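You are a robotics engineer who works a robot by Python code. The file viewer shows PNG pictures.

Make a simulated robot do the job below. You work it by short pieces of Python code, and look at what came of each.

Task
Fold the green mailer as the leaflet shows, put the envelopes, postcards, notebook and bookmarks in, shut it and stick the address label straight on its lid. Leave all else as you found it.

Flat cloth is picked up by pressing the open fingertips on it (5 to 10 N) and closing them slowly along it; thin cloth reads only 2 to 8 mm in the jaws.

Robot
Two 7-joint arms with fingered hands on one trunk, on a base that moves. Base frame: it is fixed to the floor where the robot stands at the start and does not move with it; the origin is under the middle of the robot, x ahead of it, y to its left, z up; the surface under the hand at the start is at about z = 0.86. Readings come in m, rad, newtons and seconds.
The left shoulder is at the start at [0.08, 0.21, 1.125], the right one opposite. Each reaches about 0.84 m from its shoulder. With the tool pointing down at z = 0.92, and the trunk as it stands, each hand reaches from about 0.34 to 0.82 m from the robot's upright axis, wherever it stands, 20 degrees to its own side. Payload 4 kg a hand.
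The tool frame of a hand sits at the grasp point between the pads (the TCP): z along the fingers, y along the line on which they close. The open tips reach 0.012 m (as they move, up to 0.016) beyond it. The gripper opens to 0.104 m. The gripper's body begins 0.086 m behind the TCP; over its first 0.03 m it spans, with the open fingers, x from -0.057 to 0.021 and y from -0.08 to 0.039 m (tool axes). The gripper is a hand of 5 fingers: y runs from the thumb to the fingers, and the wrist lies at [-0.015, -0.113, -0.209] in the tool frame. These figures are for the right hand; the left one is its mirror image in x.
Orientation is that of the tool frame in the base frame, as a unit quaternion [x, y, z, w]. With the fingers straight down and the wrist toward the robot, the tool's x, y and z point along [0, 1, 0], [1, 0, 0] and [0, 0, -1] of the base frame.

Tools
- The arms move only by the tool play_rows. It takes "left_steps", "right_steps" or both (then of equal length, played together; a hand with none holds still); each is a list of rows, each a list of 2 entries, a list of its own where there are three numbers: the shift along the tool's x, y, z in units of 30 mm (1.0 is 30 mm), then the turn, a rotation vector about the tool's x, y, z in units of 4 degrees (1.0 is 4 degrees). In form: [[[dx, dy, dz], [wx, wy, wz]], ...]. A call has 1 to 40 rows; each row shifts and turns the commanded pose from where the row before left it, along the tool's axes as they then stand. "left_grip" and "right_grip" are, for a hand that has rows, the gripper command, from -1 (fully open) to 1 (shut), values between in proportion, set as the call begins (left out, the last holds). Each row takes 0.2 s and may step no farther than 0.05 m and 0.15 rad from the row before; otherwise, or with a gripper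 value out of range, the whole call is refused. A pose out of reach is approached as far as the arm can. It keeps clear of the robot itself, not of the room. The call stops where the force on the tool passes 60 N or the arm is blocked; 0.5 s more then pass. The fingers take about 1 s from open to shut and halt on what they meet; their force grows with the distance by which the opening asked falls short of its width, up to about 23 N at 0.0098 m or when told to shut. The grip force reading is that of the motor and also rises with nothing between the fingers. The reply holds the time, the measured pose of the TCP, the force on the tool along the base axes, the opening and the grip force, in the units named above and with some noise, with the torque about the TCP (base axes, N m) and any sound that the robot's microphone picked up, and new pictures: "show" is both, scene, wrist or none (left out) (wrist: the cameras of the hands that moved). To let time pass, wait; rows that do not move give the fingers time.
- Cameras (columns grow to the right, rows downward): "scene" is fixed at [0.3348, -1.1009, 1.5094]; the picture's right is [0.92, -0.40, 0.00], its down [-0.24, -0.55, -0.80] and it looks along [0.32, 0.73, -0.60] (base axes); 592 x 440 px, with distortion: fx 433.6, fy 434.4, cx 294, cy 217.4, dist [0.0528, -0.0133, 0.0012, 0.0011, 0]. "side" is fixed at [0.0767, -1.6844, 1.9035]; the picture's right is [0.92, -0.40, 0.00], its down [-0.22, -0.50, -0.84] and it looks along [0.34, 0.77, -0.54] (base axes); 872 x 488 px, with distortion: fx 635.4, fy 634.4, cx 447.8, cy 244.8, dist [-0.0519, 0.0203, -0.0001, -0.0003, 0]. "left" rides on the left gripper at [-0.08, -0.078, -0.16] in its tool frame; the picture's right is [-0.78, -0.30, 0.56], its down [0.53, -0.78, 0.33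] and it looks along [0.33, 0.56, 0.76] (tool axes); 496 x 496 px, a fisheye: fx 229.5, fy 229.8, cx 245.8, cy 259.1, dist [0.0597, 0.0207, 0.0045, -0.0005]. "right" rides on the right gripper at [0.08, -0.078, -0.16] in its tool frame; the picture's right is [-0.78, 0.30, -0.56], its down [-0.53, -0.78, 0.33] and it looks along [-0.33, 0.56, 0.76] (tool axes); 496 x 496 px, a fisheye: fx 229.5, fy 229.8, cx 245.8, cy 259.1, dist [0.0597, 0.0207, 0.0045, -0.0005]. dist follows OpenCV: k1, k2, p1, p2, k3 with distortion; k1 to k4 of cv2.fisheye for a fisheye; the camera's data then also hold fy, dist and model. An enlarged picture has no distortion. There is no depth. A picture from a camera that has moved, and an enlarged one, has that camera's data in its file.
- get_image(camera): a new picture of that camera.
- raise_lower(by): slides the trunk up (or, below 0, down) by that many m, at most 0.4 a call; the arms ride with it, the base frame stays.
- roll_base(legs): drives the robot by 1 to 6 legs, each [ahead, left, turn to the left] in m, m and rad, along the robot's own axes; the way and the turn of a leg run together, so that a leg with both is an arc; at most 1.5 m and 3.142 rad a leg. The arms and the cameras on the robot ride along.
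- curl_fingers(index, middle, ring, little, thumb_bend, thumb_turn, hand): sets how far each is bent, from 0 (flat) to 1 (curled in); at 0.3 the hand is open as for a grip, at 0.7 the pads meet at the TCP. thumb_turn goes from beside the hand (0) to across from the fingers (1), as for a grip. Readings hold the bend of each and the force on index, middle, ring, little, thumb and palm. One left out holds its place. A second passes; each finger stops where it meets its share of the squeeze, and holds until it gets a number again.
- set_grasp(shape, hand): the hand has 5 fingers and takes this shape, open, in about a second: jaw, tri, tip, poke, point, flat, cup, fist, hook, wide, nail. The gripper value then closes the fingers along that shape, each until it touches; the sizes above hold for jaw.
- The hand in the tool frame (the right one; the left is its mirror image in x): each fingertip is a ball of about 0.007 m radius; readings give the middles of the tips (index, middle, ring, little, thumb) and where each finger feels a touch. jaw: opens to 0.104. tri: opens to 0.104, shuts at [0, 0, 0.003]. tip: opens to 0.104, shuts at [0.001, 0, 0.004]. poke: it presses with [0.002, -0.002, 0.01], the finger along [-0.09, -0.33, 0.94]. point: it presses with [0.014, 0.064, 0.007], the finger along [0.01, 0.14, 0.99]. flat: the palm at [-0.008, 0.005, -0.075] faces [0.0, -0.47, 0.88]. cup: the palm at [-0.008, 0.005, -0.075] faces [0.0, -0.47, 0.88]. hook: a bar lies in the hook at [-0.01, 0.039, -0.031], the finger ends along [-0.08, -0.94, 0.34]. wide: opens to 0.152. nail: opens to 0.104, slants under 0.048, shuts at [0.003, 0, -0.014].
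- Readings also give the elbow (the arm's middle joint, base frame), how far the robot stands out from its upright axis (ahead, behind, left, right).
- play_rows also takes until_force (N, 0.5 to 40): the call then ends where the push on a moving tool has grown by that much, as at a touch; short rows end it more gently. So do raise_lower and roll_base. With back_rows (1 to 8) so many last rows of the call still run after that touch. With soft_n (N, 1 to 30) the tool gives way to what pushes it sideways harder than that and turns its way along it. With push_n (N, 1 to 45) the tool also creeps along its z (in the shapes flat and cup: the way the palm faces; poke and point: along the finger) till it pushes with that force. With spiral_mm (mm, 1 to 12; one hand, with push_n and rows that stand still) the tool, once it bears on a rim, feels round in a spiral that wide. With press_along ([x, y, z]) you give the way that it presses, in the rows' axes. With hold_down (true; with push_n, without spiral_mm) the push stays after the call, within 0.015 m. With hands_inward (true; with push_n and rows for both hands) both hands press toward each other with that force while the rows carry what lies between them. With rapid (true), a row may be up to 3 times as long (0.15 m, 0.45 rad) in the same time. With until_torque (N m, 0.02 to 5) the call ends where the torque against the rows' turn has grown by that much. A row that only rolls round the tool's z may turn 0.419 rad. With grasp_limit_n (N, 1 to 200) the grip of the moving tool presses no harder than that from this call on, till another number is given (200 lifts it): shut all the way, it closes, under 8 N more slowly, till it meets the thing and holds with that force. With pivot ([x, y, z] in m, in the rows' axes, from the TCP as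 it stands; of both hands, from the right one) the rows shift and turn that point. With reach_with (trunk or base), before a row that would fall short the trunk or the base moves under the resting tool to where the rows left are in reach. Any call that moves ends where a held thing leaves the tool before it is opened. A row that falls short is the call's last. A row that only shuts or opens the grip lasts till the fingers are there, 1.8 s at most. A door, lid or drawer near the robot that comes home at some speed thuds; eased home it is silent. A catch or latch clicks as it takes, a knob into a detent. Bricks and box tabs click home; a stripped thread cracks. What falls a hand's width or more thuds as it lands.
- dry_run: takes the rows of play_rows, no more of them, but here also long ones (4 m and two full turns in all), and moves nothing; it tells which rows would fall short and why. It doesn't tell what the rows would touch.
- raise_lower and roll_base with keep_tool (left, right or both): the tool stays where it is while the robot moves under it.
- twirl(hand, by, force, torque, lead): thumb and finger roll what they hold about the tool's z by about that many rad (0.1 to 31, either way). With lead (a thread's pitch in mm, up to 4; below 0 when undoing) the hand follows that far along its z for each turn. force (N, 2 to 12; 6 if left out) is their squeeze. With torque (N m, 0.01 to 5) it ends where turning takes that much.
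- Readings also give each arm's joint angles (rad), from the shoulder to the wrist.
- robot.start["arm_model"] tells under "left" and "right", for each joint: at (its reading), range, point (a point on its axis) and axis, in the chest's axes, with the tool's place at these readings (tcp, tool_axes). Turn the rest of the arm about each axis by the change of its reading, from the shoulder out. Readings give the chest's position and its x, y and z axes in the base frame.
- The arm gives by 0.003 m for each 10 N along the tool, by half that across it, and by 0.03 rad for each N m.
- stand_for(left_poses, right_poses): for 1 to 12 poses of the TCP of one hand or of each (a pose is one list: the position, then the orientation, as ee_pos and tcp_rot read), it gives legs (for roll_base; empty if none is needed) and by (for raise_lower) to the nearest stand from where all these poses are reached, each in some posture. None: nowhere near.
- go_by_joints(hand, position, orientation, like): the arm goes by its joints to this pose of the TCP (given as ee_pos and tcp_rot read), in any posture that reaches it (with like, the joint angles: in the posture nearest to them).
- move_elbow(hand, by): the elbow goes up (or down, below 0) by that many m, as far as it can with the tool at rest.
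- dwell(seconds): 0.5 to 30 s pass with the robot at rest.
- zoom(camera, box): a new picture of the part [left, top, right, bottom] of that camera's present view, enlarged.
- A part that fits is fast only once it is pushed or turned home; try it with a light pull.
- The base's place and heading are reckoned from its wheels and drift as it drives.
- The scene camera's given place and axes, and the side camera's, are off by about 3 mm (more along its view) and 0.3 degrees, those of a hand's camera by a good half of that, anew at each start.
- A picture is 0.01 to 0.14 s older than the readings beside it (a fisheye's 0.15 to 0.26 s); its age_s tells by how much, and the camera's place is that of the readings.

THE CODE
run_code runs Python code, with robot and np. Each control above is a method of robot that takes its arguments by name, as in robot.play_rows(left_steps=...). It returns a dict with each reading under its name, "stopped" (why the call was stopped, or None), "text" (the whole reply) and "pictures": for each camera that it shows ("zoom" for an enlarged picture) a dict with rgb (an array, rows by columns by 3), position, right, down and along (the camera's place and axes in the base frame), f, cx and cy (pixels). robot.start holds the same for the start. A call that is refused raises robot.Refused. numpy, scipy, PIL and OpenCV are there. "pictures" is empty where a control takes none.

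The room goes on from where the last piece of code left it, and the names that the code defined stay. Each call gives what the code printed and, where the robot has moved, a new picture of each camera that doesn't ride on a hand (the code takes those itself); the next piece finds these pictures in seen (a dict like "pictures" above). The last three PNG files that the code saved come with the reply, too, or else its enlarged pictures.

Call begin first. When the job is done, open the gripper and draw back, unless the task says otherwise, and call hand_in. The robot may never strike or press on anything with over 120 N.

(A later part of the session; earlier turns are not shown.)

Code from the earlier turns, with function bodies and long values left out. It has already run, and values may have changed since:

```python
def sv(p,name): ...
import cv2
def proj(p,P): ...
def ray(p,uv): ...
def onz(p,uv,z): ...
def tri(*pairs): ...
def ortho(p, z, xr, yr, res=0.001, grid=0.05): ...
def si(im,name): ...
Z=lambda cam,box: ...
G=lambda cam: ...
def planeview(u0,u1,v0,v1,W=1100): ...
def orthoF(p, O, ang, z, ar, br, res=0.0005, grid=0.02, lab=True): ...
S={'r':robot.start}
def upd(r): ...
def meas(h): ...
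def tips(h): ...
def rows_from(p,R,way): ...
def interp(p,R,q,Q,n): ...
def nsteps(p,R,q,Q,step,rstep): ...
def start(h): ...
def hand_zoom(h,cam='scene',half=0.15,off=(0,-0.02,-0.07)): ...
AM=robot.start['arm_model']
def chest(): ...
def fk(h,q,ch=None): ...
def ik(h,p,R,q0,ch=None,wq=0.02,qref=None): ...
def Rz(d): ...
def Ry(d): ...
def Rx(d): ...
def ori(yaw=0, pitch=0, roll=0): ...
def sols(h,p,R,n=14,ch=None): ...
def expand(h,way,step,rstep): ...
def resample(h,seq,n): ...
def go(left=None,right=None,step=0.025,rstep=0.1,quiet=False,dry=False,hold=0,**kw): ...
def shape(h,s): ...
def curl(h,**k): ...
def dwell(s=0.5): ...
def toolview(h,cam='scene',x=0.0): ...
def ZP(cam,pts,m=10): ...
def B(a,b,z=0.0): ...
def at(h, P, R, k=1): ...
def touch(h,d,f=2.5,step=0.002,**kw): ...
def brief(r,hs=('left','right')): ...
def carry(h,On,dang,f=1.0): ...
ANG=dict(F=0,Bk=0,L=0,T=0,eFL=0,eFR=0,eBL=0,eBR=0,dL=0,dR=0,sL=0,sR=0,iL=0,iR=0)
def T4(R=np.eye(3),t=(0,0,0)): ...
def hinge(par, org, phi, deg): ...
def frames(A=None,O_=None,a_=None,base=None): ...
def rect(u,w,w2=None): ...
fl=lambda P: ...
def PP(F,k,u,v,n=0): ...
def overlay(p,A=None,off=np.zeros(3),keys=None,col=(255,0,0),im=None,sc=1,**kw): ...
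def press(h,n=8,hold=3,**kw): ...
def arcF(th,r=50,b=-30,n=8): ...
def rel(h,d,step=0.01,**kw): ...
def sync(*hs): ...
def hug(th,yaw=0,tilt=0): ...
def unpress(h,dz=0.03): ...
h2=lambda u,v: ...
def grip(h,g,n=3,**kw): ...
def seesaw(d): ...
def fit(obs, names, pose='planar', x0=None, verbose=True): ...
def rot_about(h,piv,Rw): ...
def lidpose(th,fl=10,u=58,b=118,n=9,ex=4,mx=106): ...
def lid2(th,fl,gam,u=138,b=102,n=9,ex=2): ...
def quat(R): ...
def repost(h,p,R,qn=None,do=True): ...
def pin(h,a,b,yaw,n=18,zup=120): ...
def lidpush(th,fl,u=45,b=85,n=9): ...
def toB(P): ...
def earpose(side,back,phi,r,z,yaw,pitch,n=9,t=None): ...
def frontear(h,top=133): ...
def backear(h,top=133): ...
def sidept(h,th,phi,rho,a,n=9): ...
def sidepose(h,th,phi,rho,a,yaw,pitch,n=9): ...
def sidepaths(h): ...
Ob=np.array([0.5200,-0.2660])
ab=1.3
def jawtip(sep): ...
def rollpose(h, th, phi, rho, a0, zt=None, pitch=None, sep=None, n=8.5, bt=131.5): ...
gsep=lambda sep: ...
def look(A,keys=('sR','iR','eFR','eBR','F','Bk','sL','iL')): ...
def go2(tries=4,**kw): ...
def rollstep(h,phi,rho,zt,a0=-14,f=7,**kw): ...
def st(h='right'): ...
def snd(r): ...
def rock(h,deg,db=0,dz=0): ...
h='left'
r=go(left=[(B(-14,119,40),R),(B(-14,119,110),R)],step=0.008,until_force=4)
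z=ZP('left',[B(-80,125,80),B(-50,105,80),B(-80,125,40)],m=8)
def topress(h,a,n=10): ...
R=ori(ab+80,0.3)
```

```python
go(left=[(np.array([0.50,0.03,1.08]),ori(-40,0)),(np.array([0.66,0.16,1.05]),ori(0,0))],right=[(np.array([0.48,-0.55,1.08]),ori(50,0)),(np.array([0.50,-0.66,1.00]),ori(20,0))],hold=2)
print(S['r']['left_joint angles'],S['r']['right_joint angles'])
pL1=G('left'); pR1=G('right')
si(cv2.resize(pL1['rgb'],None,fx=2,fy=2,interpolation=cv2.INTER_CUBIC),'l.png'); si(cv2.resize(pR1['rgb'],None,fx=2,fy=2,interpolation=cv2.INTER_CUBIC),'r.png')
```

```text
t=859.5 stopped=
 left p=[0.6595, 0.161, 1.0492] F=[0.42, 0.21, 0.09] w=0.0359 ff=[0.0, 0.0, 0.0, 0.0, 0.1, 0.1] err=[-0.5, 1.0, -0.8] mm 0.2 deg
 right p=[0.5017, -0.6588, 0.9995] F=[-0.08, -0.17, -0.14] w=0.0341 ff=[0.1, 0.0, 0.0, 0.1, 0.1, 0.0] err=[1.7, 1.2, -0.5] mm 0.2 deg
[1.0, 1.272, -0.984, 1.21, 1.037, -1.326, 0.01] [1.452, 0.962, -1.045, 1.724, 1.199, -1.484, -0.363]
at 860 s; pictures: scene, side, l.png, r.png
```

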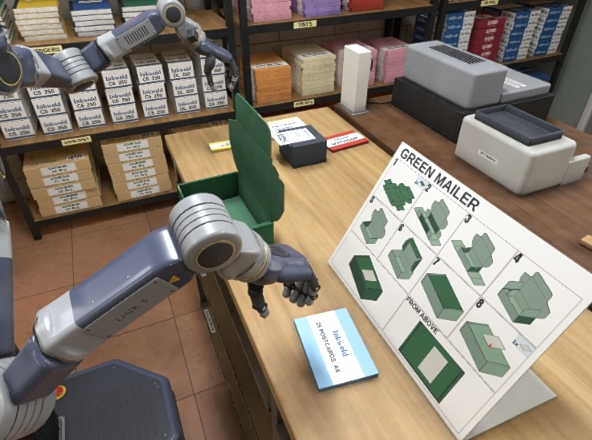

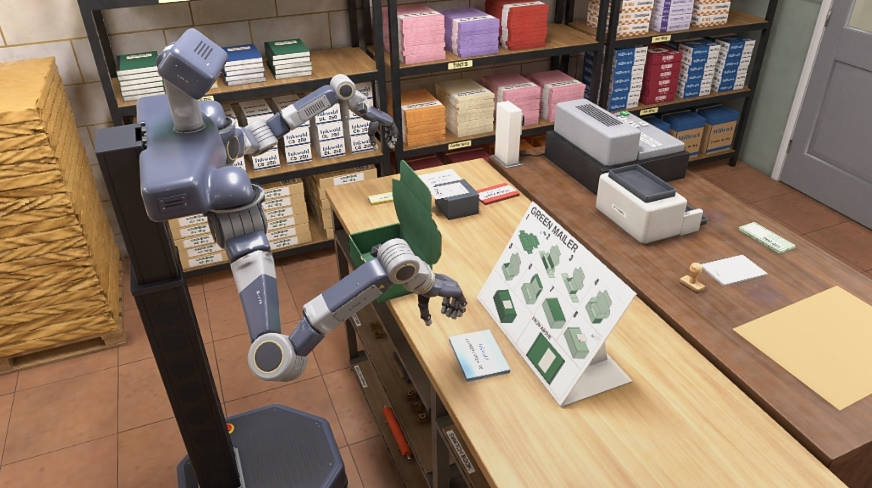

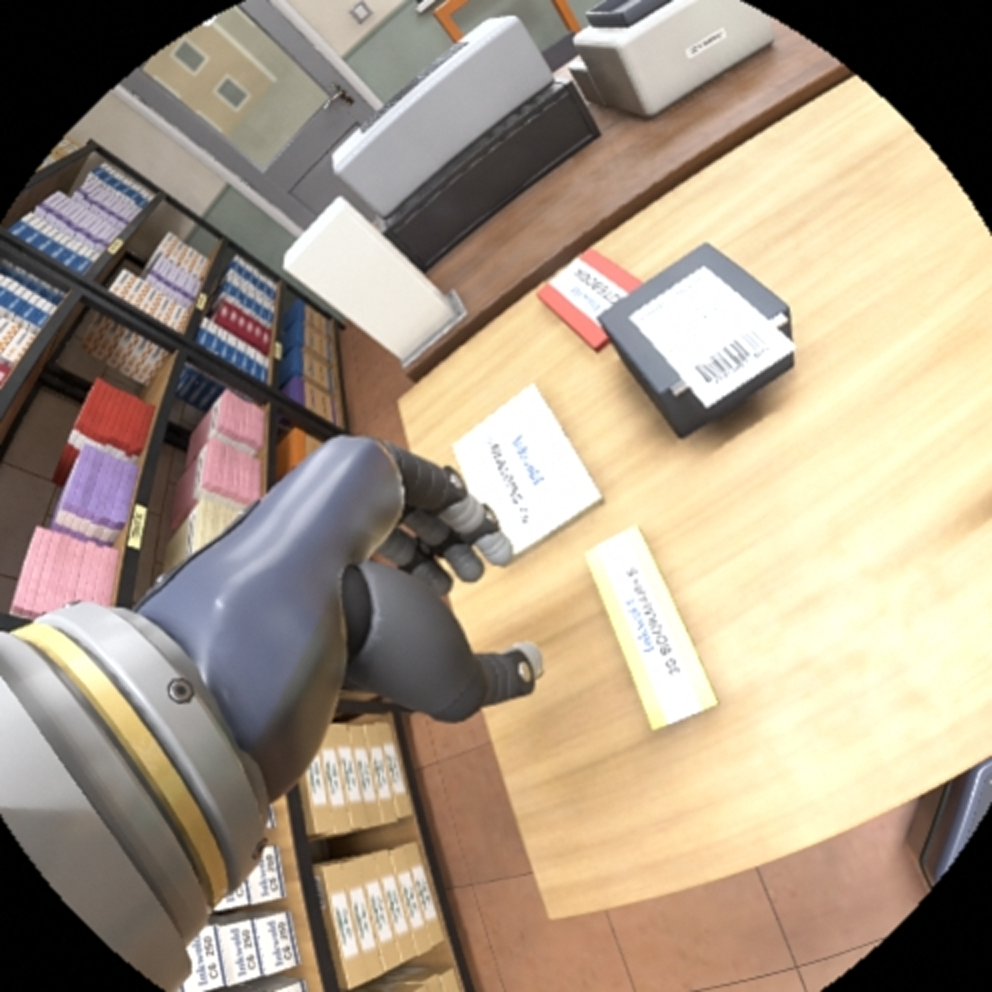

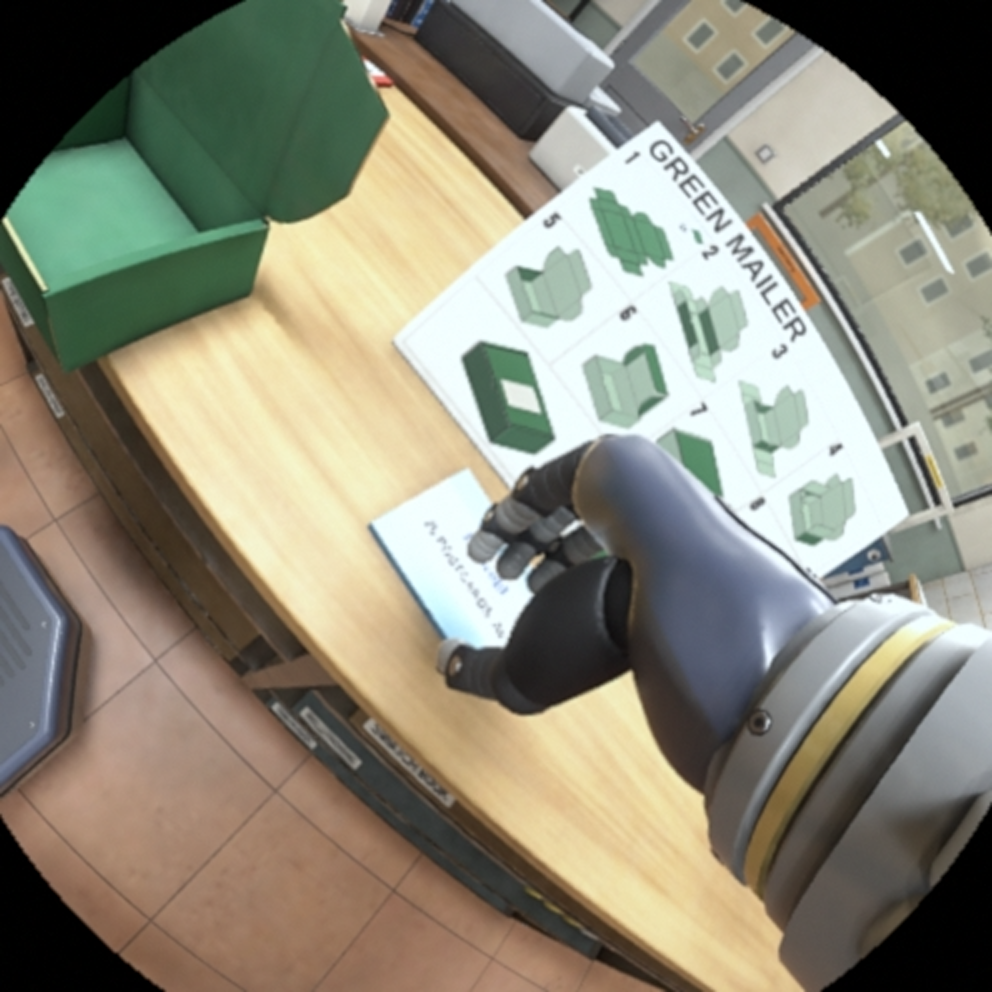

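```python
zE1=Z('left',[215,180,315,290]); zB1=Z('left',[280,255,380,370]); zN1=Z('left',[260,115,330,185]); zD1=Z('left',[290,110,410,230])
go(left=(np.array([0.72,0.28,1.04]),ori(-10,0)),right=(np.array([0.52,-0.80,1.00]),ori(5,0)),hold=2)
pL2=G('left'); pR2=G('right')
si(ortho(pL2,0.872,(0.55,1.12),(-0.1,0.32),res=0.0006),'l.png'); si(ortho(pR2,0.872,(0.45,0.72),(-0.85,-0.55),res=0.0004),'r.png')
si(ortho(pL1,0.872,(0.55,1.12),(-0.1,0.32),res=0.0006),'l1.png')
```

```text
t=861.7 stopped=
 left p=[0.7174, 0.2797, 1.04] F=[-0.01, 0.34, -0.14] w=0.0359 ff=[0.0, 0.0, 0.0, 0.1, 0.0, 0.1] err=[-2.6, -0.3, 0.0] mm 0.5 deg
 right p=[0.5238, -0.7999, 1.0007] F=[0.01, -0.26, -0.13] w=0.0341 ff=[0.0, 0.0, 0.1, 0.0, 0.0, 0.0] err=[3.8, 0.1, 0.7] mm 0.3 deg
at 862 s; pictures: scene, side, l.png, r.png, l1.png
```

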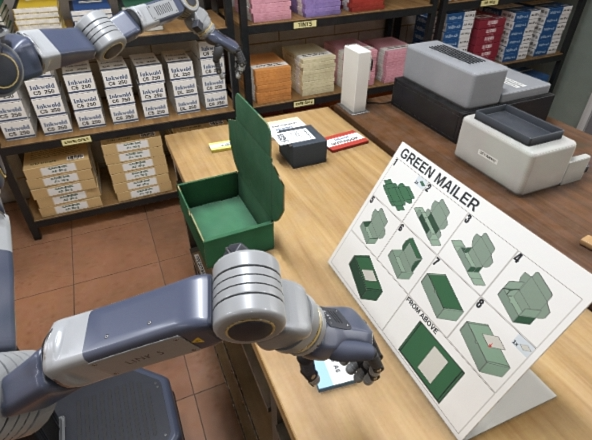

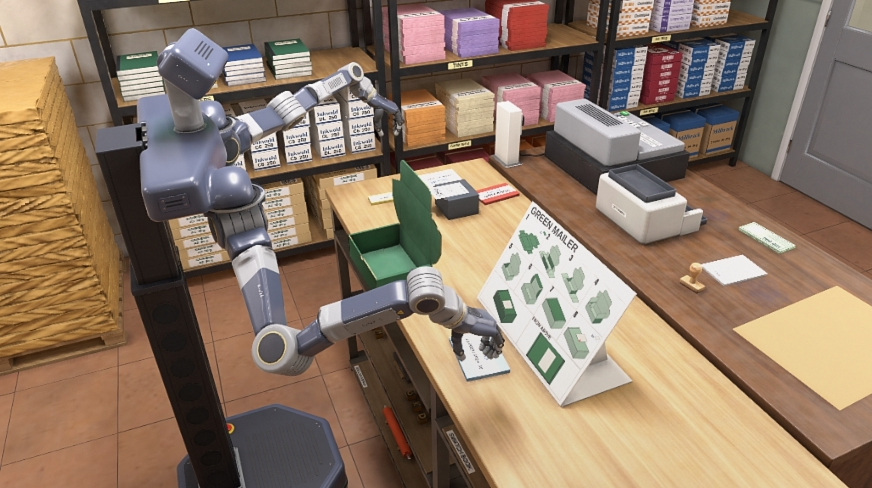

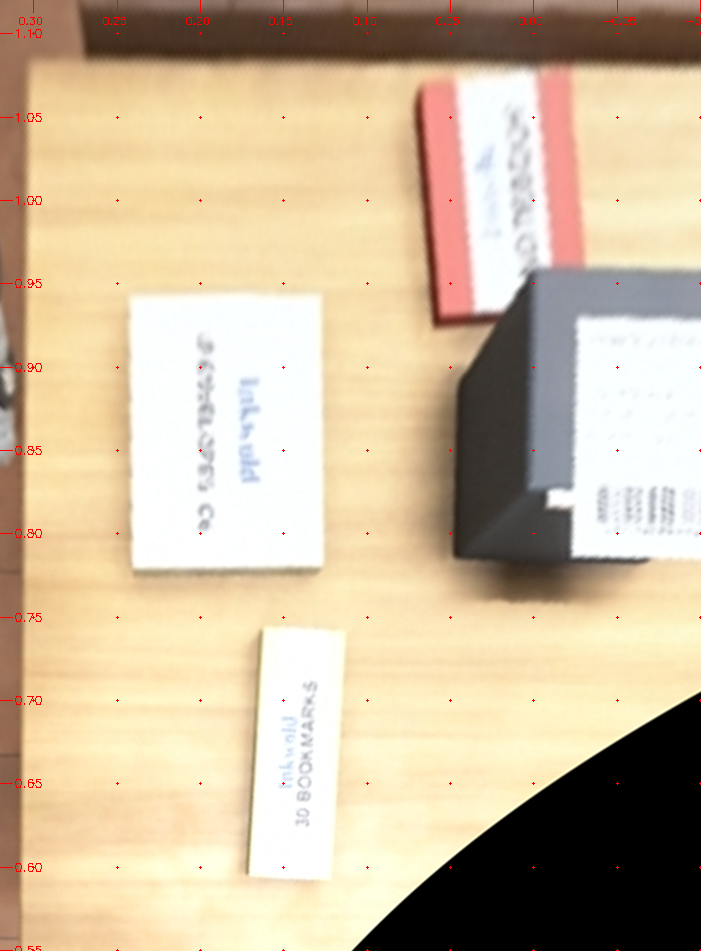

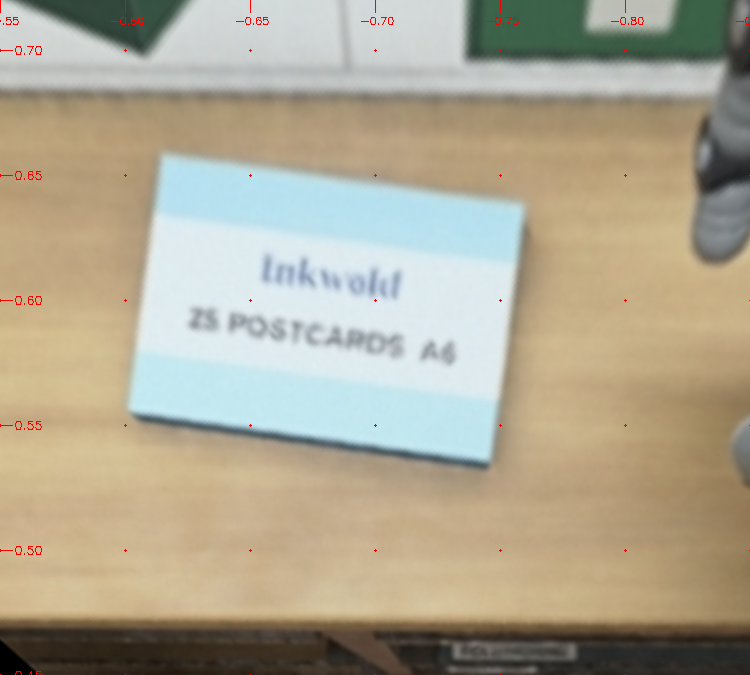

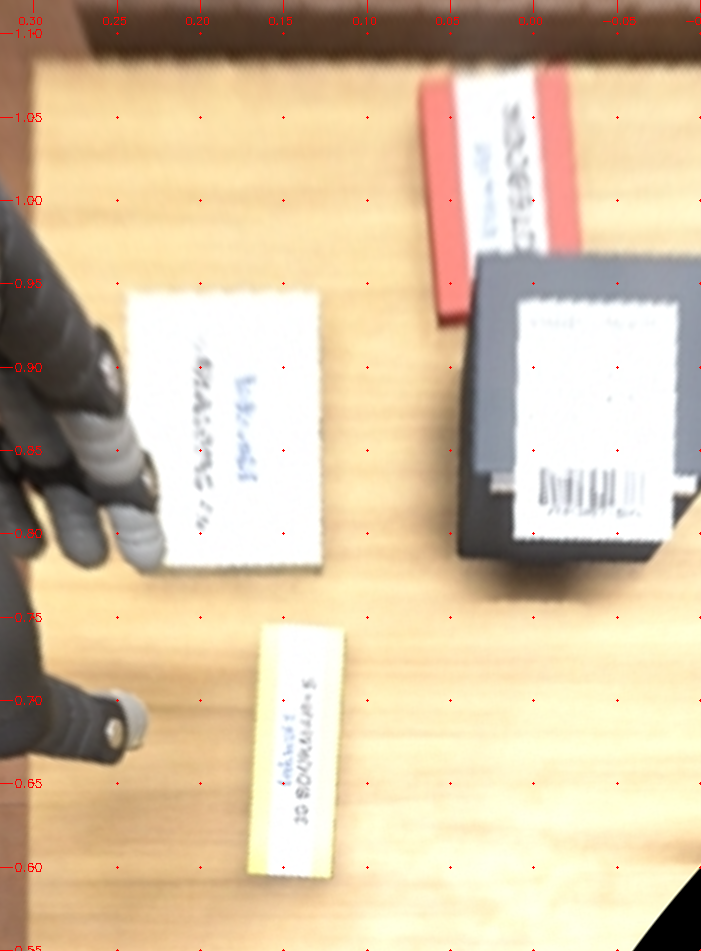

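```python
zE2=ZP('left',[[0.781,0.242,0.872],[0.781,0.127,0.86],[0.80,0.127,0.872]],m=8)
zN2=ZP('left',[[0.932,0.057,0.872],[1.071,0.067,0.86],[0.932,0.0,0.86]],m=8)
zP2=ZP('right',[[0.535,-0.746,0.872],[0.555,-0.601,0.86]],m=8)
sv(zE2,'a.png'); sv(zN2,'b.png'); sv(zP2,'c.png')
for z,P in ((zE2,[0.781,0.127]),(zN2,[0.932,0.057]),(zP2,[0.535,-0.746]),(zP2,[0.555,-0.601])):
    print(np.round(proj(z,np.array([P+[0.86],P+[0.872]])),1).tolist())
```

```text
[[432.1, 142.8], [425.7, 120.7]]
[[296.9, 332.8], [288.7, 308.1]]
[[453.1, 417.7], [462.7, 409.0]]
[[56.5, 77.4], [52.8, 55.2]]
at 862 s; pictures: a.png, b.png, c.png
```

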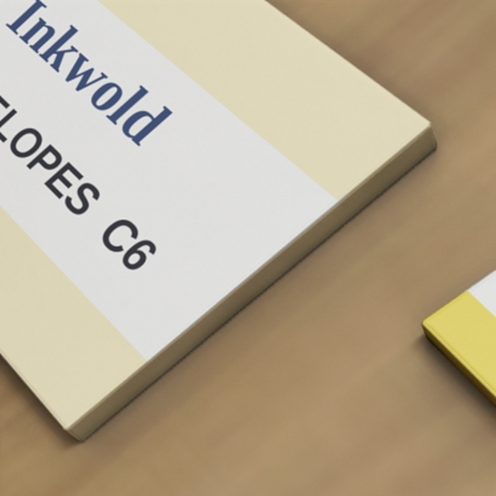

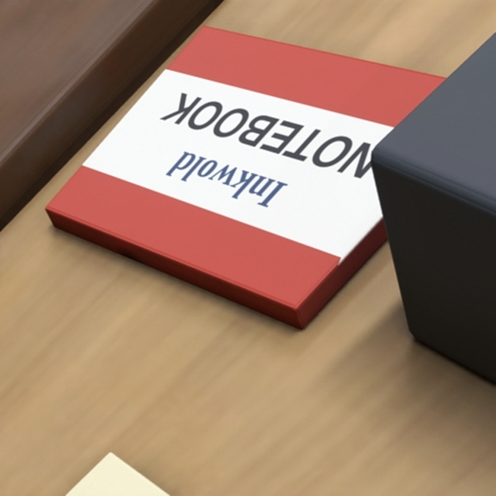

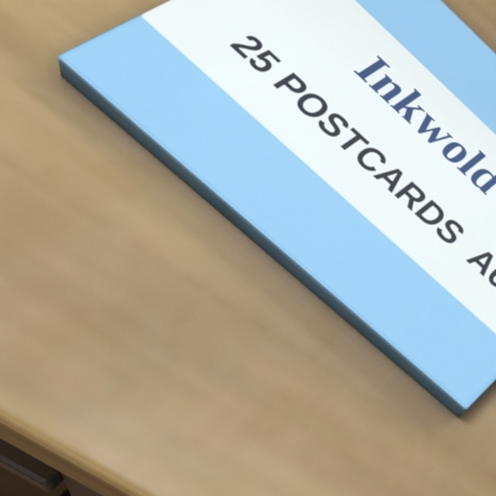

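```python
go(left=[(np.array([0.55,0.10,1.06]),ori(-10,0))],right=(np.array([0.48,-0.66,1.06]),ori(15,0)),quiet=True)
shape('left','wide'); r=dwell(0.5); print(r['left_width'],r['left_fingertips'],r['left_bend'])
for g in (-0.75,-0.6,-0.5,-0.38,-0.2):
    r=upd(robot.play_rows(left_steps=[[[0,0,0],[0,0,0]]]*4,left_grip=g)); print(g,r['left_width'],r['left_fingertips'],r['left_bend'])
r=upd(robot.play_rows(left_steps=[[[0,0,0],[0,0,0]]]*4,left_grip=-0.53)); print(r['left_width'],r['left_fingertips'])
p,R=meas('left'); z=ZP('scene',[p+[-0.13,0,0.16],p+[0.1,0,-0.03]],m=10); sv(z,'z.png'); pz=z; pzpose=(p,R)
```

```text
0.1517 [[-0.0059, 0.0824, -0.0142], [0.01, 0.0833, -0.0127], [0.0277, 0.083, -0.0175], [0.0457, 0.0777, -0.0383], [-0.0008, -0.0828, -0.0158]] [0.14, 0.16, 0.13, 0.0, 0.0, 1.0]
-0.75 0.1332 [[-0.0055, 0.0728, -0.0063], [0.011, 0.0729, -0.005], [0.0271, 0.0739, -0.0091], [0.0442, 0.0708, -0.0297], [0.0, -0.0733, -0.0073]] [0.22, 0.22, 0.2, 0.12, 0.0, 1.0]
-0.6 0.1219 [[-0.0063, 0.0679, -0.0025], [0.0118, 0.0674, -0.0015], [0.0264, 0.0686, -0.0048], [0.0425, 0.0651, -0.0249], [0.0009, -0.0683, -0.0046]] [0.26, 0.25, 0.24, 0.2, 0.0, 0.99]
-0.5 0.1156 [[-0.0058, 0.0649, 0.0003], [0.0115, 0.064, 0.0005], [0.0268, 0.0647, -0.0016], [0.0432, 0.0618, -0.0231], [0.0012, -0.0632, -0.0009]] [0.28, 0.27, 0.27, 0.25, 0.15, 0.97]
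-0.38 0.1049 [[-0.0057, 0.0547, 0.004], [0.011, 0.0598, 0.0024], [0.0265, 0.06, -0.0006], [0.0431, 0.0581, -0.0201], [0.0002, -0.0599, 0.0005]] [0.32, 0.3, 0.3, 0.3, 0.34, 0.97]
-0.2 0.0909 [[-0.0062, 0.0534, 0.004], [0.0106, 0.0516, 0.0037], [0.0273, 0.0534, -0.0001], [0.0429, 0.0534, -0.0173], [-0.0001, -0.0532, 0.0033]] [0.35, 0.35, 0.35, 0.36, 0.35, 0.98]
0.1161 [[-0.0064, 0.0649, -0.0012], [0.0109, 0.065, 0.0007], [0.0267, 0.0661, -0.0025], [0.0434, 0.0616, -0.0229], [-0.0005, -0.0657, -0.0012]]
at 876 s; pictures: scene, side, z.png
```

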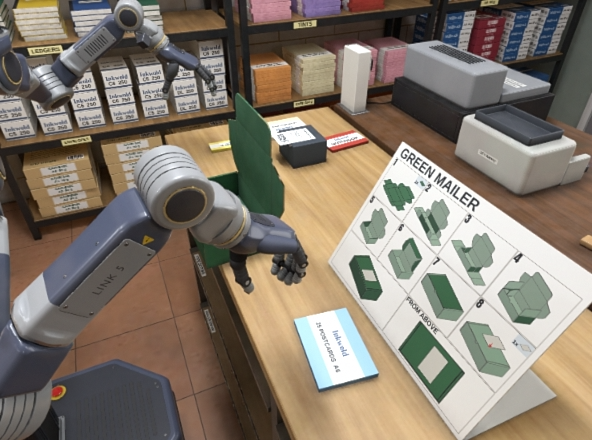

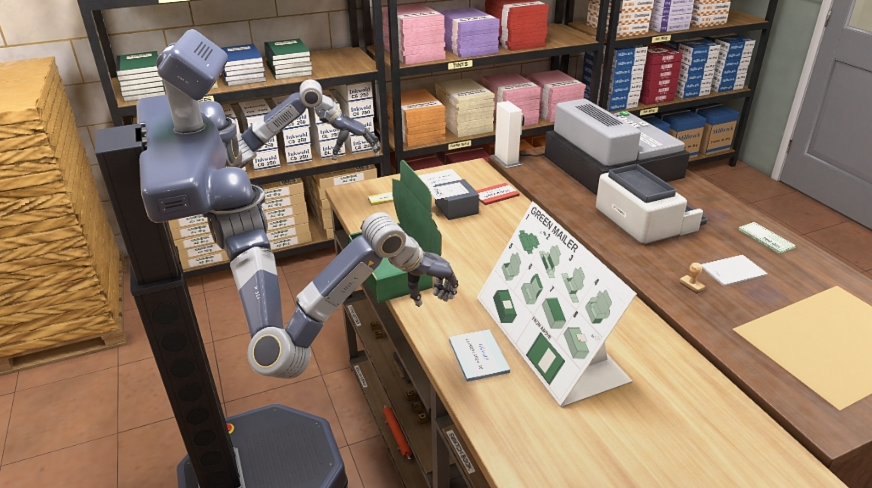

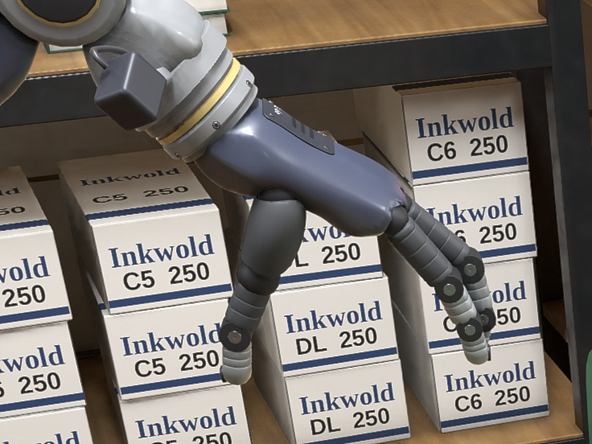

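```python
R=ori(ab,1)
go(left=[(B(-50,200,170),ori(-10,1)),(B(-30,0,130),R),(B(-2,0,100),R)],step=0.02,quiet=True,hold=2)
r=go(left=(B(-2,0,60),R),step=0.004,until_force=2.5,hold=2)
pl=G('left'); si(overlay(pl,None,sc=2,keys=['F','Bk','sL','sR','L']),'l.png')
z=ZP('scene',[B(-90,-130,0),B(90,130,150),B(-90,130,100),B(90,-130,0)],m=5); sv(z,'z.png')
print(np.round([toB(t) for t in tips('left')],0),S['r']['left_joint angles'])
```

```text
t=884.1 stopped=stopped in row 11 (left hand): the force on the tool changed by as much as 
 left p=[0.5164, -0.2665, 0.9292] F=[0.1, 0.6, 1.9] w=0.1168 ff=[0.0, 0.0, 0.0, 0.1, 2.8, 0.0] touch=[None, None, None, None, [-0.0033, -0.0741, 0.0046]]
 stopped in row 11 (left hand): the force on the tool changed by as much as was asked; the commanded pose now lies on the row's line, as far along as the tool got
[[ 61.  -7.  71.]
 [ 61.  10.  69.]
 [ 62.  26.  72.]
 [ 58.  43.  93.]
 [-69.  -1.  70.]] [0.276, 0.935, -1.405, 1.78, 0.314, -1.665, 1.274]
at 884 s; pictures: scene, side, l.png, z.png
```

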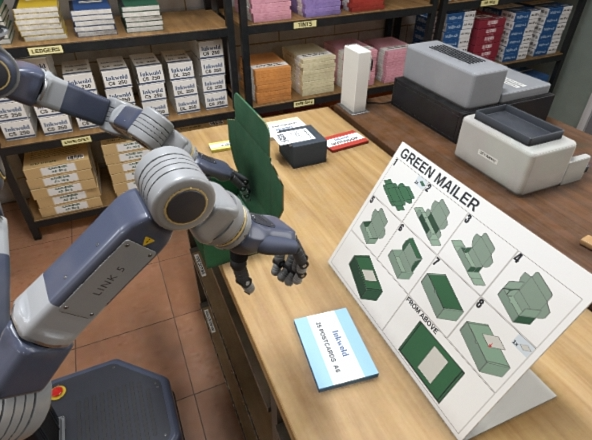

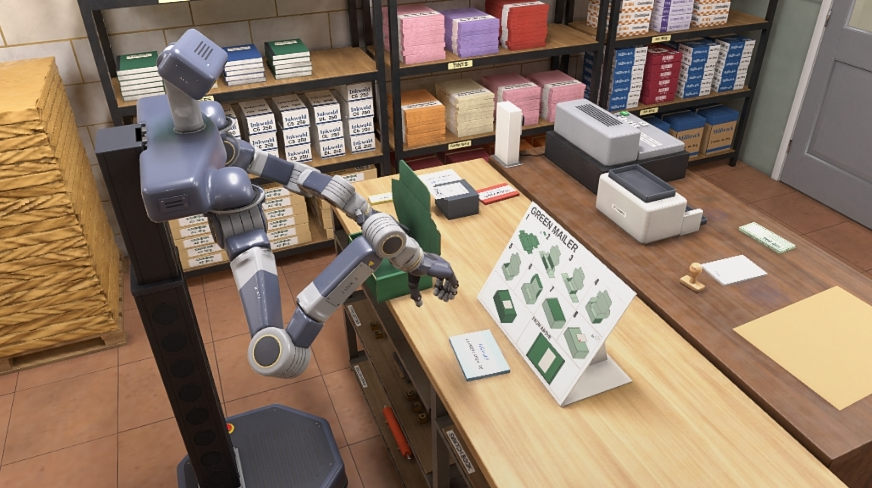

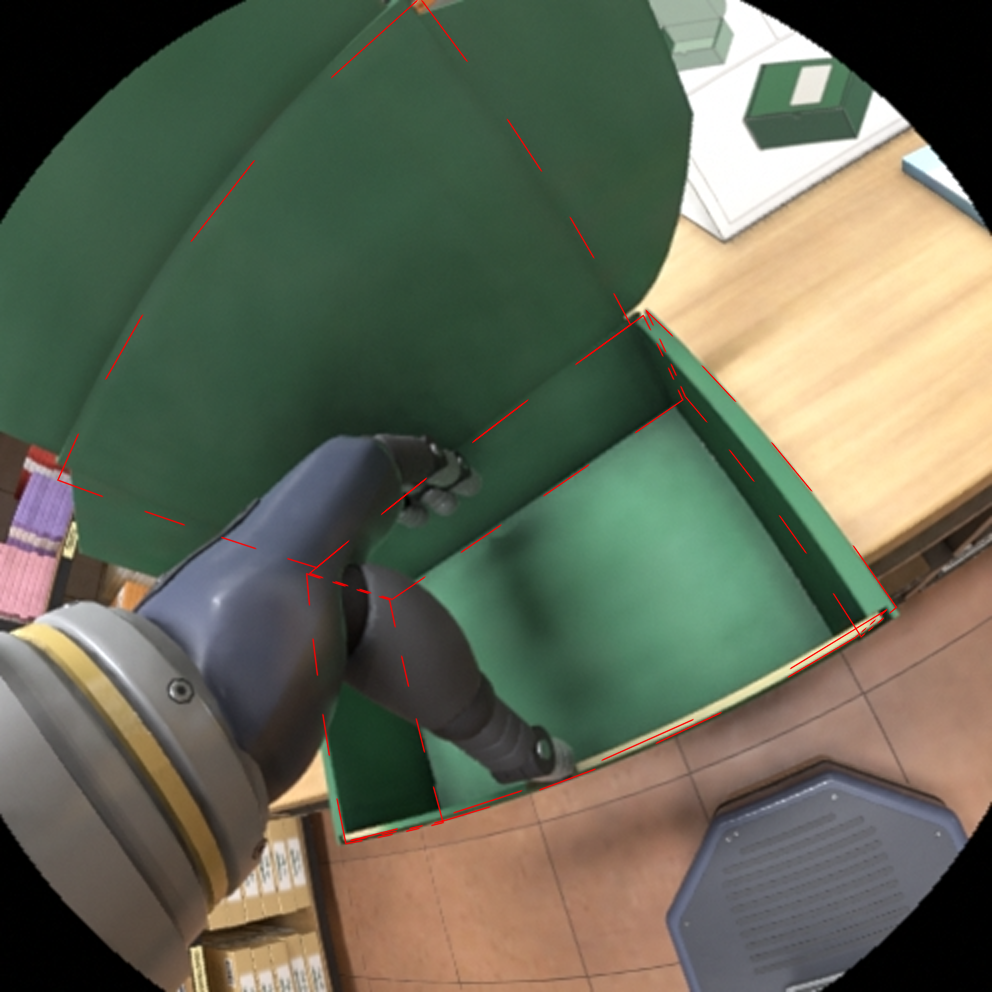

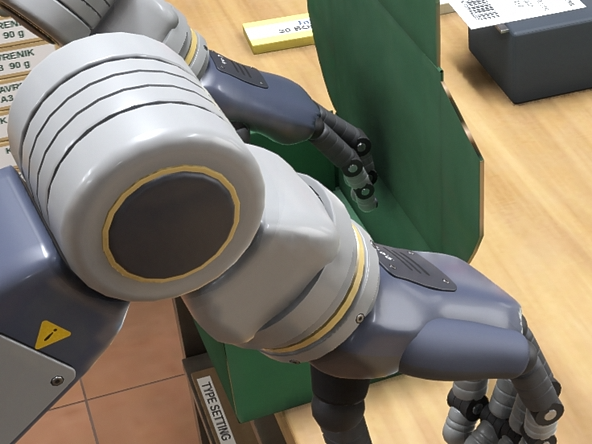

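```python
sync('left'); go(left=[(B(-2,0,76),R),(B(2,0,76),R)],step=0.003,quiet=True,hold=1)
for z_ in (55,35,18):
    r=go(left=(B(2,0,z_),R),step=0.003,until_force=2.5,hold=2)
    if r['stopped']: break
pl=G('left'); si(overlay(pl,None,sc=2,keys=['F','Bk','sL','sR','L']),'l.png')
z=ZP('scene',[B(-90,-130,0),B(90,130,150),B(-90,130,100),B(90,-130,0)],m=5); sv(z,'z.png')
print(np.round([toB(t) for t in tips('left')],0),S['r']['left_joint angles'])
```

```text
t=888.1 stopped=
 left p=[0.5219, -0.2649, 0.9144] F=[0.15, 0.0, -0.56] w=0.1164 ff=[0.0, 0.1, 0.0, 0.0, 0.0, 0.0] err=[-0.1, 1.1, -0.6] mm 0.6 deg
t=890.1 stopped=
 left p=[0.5223, -0.2646, 0.8924] F=[-0.35, -0.33, 0.07] w=0.1164 ff=[0.1, 0.1, 0.1, 0.1, 0.1, 0.0] err=[0.3, 1.4, -2.6] mm 0.6 deg
t=891.9 stopped=
 left p=[0.5229, -0.2653, 0.8761] F=[0.15, 0.51, 0.08] w=0.1166 ff=[0.1, 0.1, 0.0, 0.0, 0.0, 0.0] err=[0.9, 0.7, -1.9] mm 0.6 deg
[[ 68.  -6.  19.]
 [ 69.  11.  17.]
 [ 69.  27.  20.]
 [ 64.  44.  40.]
 [-62.   1.  16.]] [0.326, 0.845, -1.506, 1.7, 0.204, -1.518, 1.297]
at 892 s; pictures: scene, side, l.png, z.png
```

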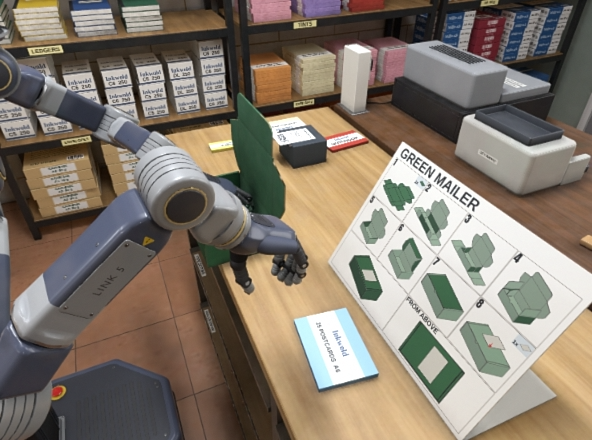

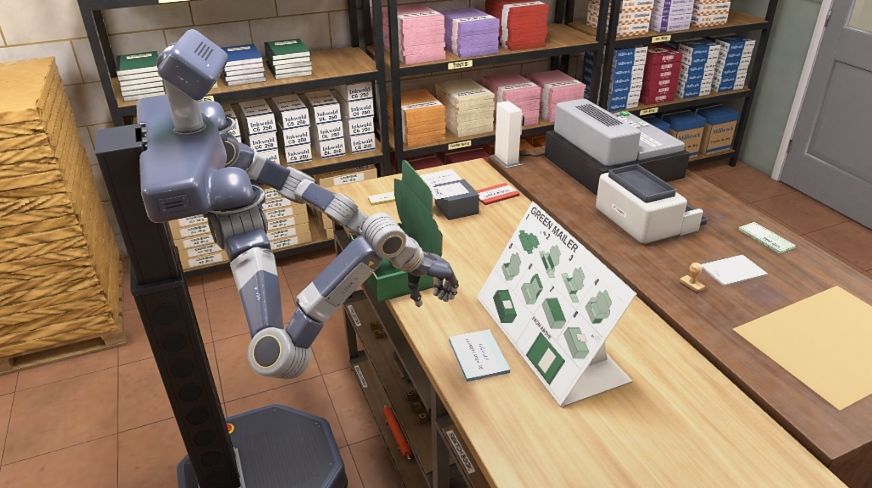

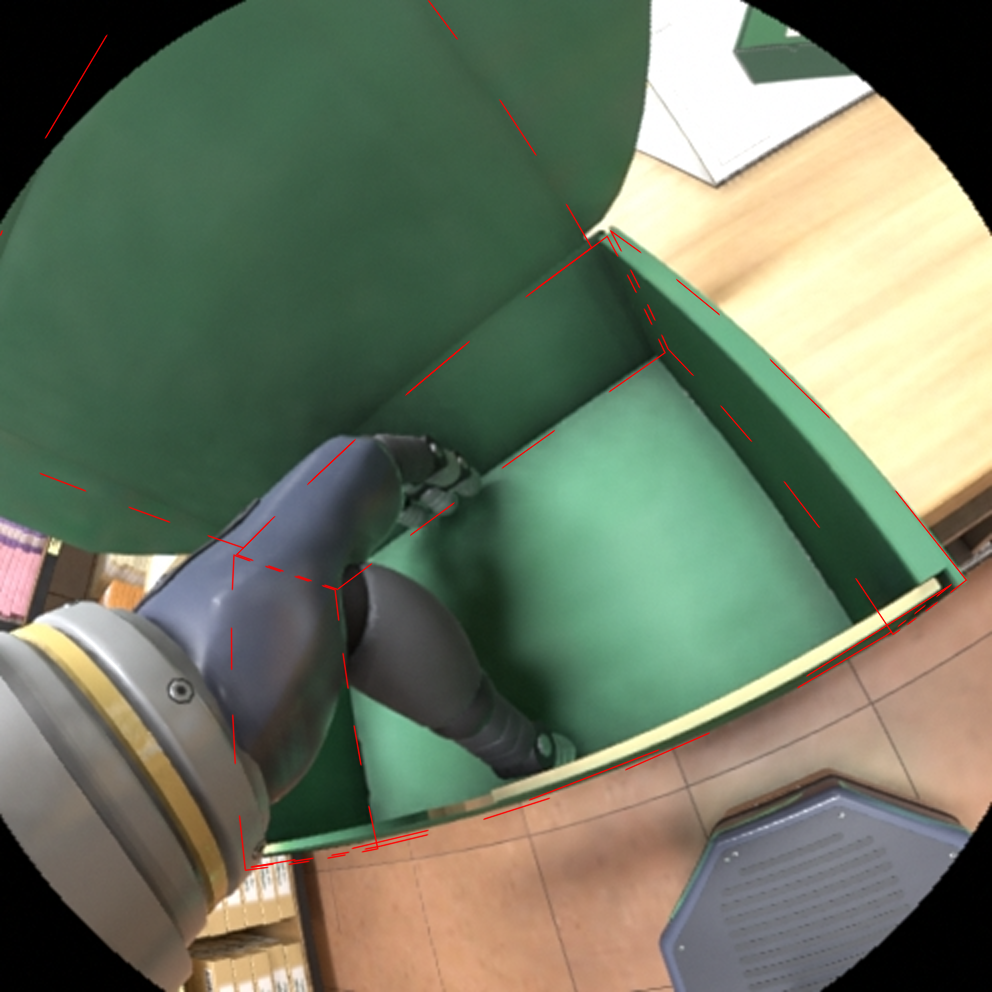

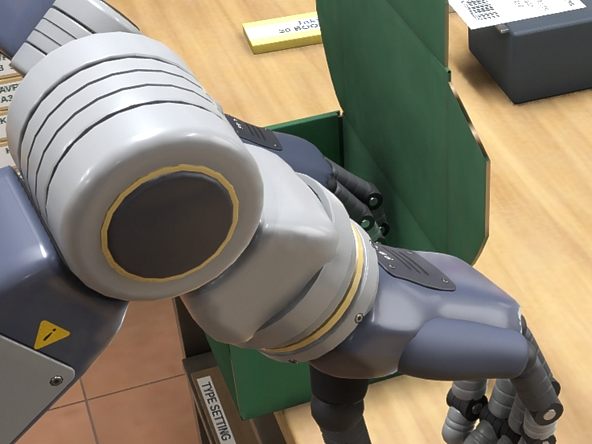

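```python
r=go(left=[(B(2,-9,20),R),(B(40,-9,20),R)],step=0.003,until_force=4,hold=1)
r=go(left=(B(37,-9,20),R),left_grip=-0.2,step=0.003,hold=3,quiet=True)
r=go(left=[(B(35,-9,110),R),(B(10,40,150),R)],step=0.008,until_force=3,hold=2)
Ob=Ob+(Rz(ab)@[0.041,0,0])[:2]
pl=G('left'); si(overlay(pl,None,sc=2,keys=['F','Bk','sL','sR','L','base']),'l.png')
```

```text
t=896.0 stopped=
 left p=[0.5605, -0.2735, 0.8788] F=[-0.2, -0.5, -0.5] w=0.1165 ff=[0.0, 0.1, 0.1, 0.0, 0.0, 0.0] err=[0.3, 0.6, -1.2] mm 0.6 deg
t=903.9 stopped=
 left p=[0.5293, -0.2236, 1.0087] F=[-0.07, -0.14, 0.03] w=0.0914 ff=[0.0, 0.0, 0.0, 0.0, 0.0, 0.1] err=[0.2, 2.2, -1.3] mm 0.6 deg
at 904 s; pictures: scene, side, l.png
```

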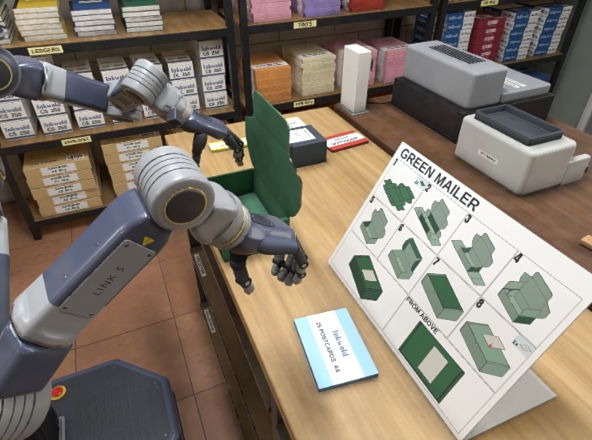

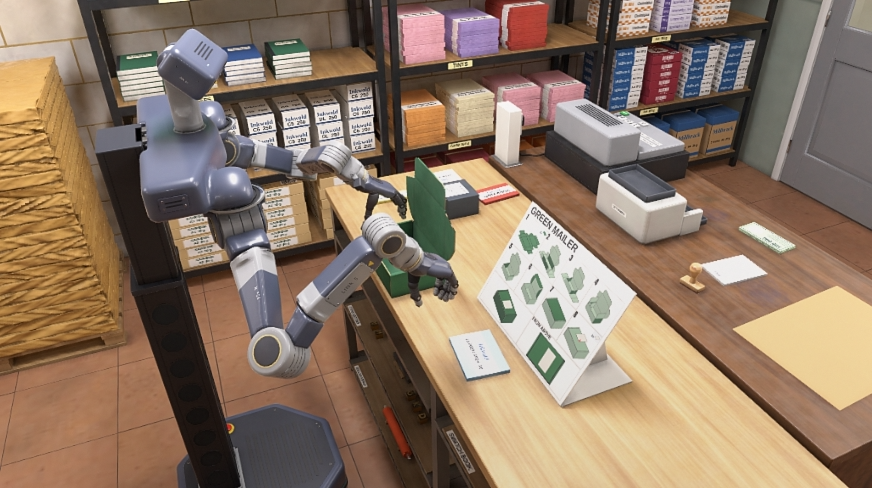

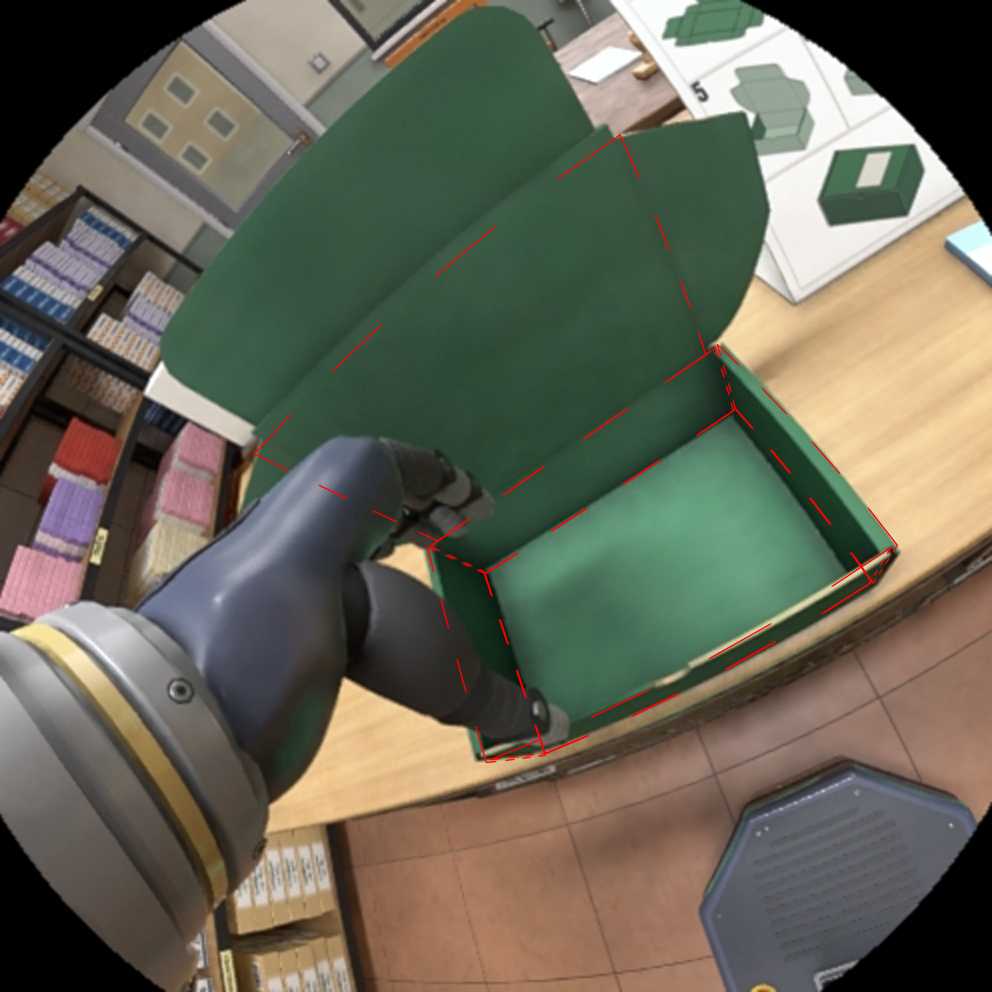

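```python
for z_ in (0.1,0.15,0.2,0.25,0.3):
    print(z_,[np.round(onz(pl,h2(*uv),z_)[:2]-[0.0484,-0.2639],3).tolist() for uv in ((853,762),(740,815),(700,912),(975,820))])
print(AM['left']['range'])
RE=ori(-90+0.5,0.7); pE=np.array([0.862,0.1845,0.87])
print(robot.stand_for(left_poses=[list(pE)+quat(RE),list(pE+[0,0,0.1])+quat(RE)])['text'])
RN=ori(-85.7,0.7); pN=np.array([1.0045,0.0175,0.87])
print(robot.stand_for(left_poses=[list(pN)+quat(RN),list(pN+[0,0,0.12])+quat(RN)])['text'])
```

```text
0.1 [[0.233, -0.115], [0.227, 0.133], [0.059, 0.286], [0.029, -0.275]]
0.15 [[0.241, -0.112], [0.235, 0.125], [0.075, 0.27], [0.047, -0.264]]
0.2 [[0.249, -0.108], [0.243, 0.117], [0.091, 0.255], [0.064, -0.253]]
0.25 [[0.257, -0.105], [0.251, 0.108], [0.107, 0.24], [0.081, -0.242]]
0.3 [[0.265, -0.102], [0.26, 0.1], [0.123, 0.224], [0.099, -0.231]]
[[-1.8675, 1.8675], [-1.15192, 2.16421], [-2.56563, 2.56563], [0.03491, 2.56563], [-2.86234, 2.86234], [-2.00713, 2.00713], [-3.00197, 3.00197]]
legs: [[0.15, 0.6, 0.0], [0.0, 0.0, -1.047]]
by: 0.0
legs: [[0.6, 0.9, 0.0], [0.0, 0.0, -1.571]]
by: 0.0
at 904 s; pictures: scene, side
```

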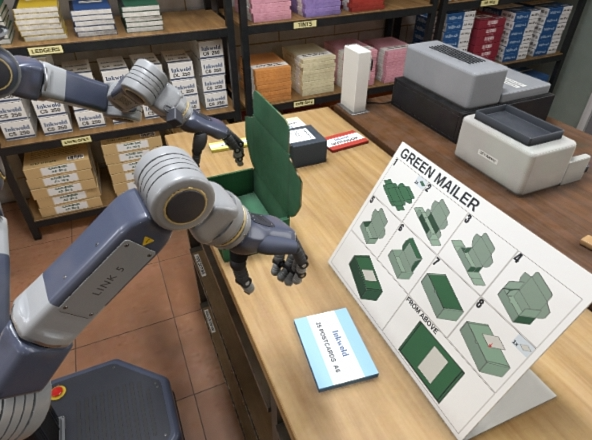

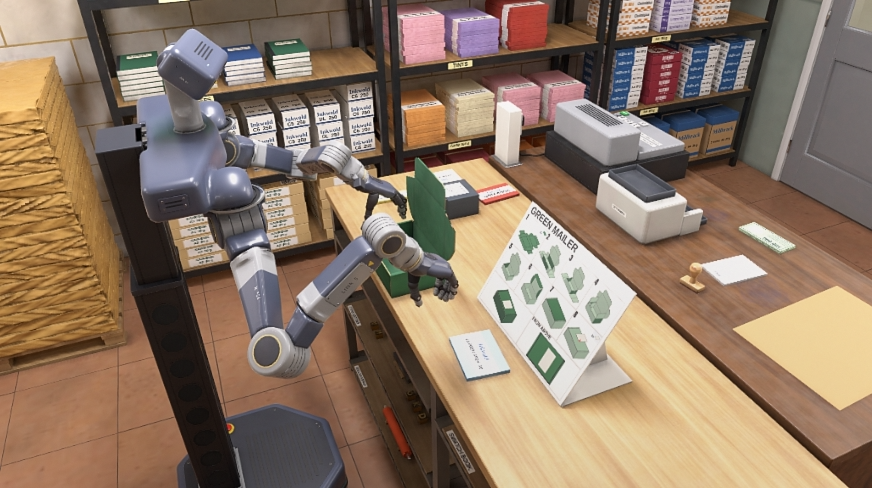

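```python
ps=seen['side']
print([np.round(onz(ps,uv,0),2).tolist() for uv in ((165,285),(340,250),(122,345),(0,385),(708,163))])
def rob():
    x,y,t=S['r']['robot x, y, heading']; return np.array([x,y,0]),np.degrees(t)
def RF(p,yaw=0,pitch=0,roll=0):
    o,t=rob(); return (o+Rz(t)@np.array(p,float),ori(t+yaw,pitch,roll))
def drive(*targets,**kw):
    for X,Y,T in targets:
        o,t=rob(); d=Rz(-t)@np.array([X-o[0],Y-o[1],0]); legs=[]
        if np.linalg.norm(d)>0.003: legs.append([float(d[0]),float(d[1]),0.])
        if abs(T-t)>0.3: legs.append([0.,0.,float(np.radians(T-t))])
        if legs:
            r=upd(robot.roll_base(legs=legs,**kw)); sync(); print('drive',r['robot x, y, heading'],r['stopped'],snd(r))
            if r['stopped']: return r
go(left=[RF([0.42,0.15,1.06],-10),RF([0.45,0.33,1.06],-45)],right=RF([0.40,-0.36,1.08],25),hold=1)
print(S['r']['stands out'],S['r']['left_joint angles'],S['r']['right_joint angles'])
```

```text
[[-0.21, 1.23, 0.0], [0.69, 1.19, -0.0], [-0.41, 0.83, 0.0], [-0.89, 0.76, 0.0], [3.33, 1.23, 0.0]]
t=907.8 stopped=
 left p=[0.497, 0.0661, 1.0574] F=[-1.1, 0.1, 0.4] w=0.0914 ff=[0.1, 0.0, 0.0, 0.0, 0.1, 0.0] err=[-1.4, 0.0, -2.6] mm 0.6 deg
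 right p=[0.4497, -0.6235, 1.0781] F=[-0.6, 0.0, -0.4] w=0.0341 ff=[0.1, 0.0, 0.0, 0.0, 0.1, 0.1] err=[1.3, 0.4, -1.9] mm 0.4 deg
[0.522, 0.27, 0.529, 0.537] [1.285, 1.091, -0.935, 1.716, 1.473, -1.649, -0.532] [1.471, 1.087, -0.897, 1.916, 1.403, -1.693, -0.222]
at 908 s; pictures: scene, side
```

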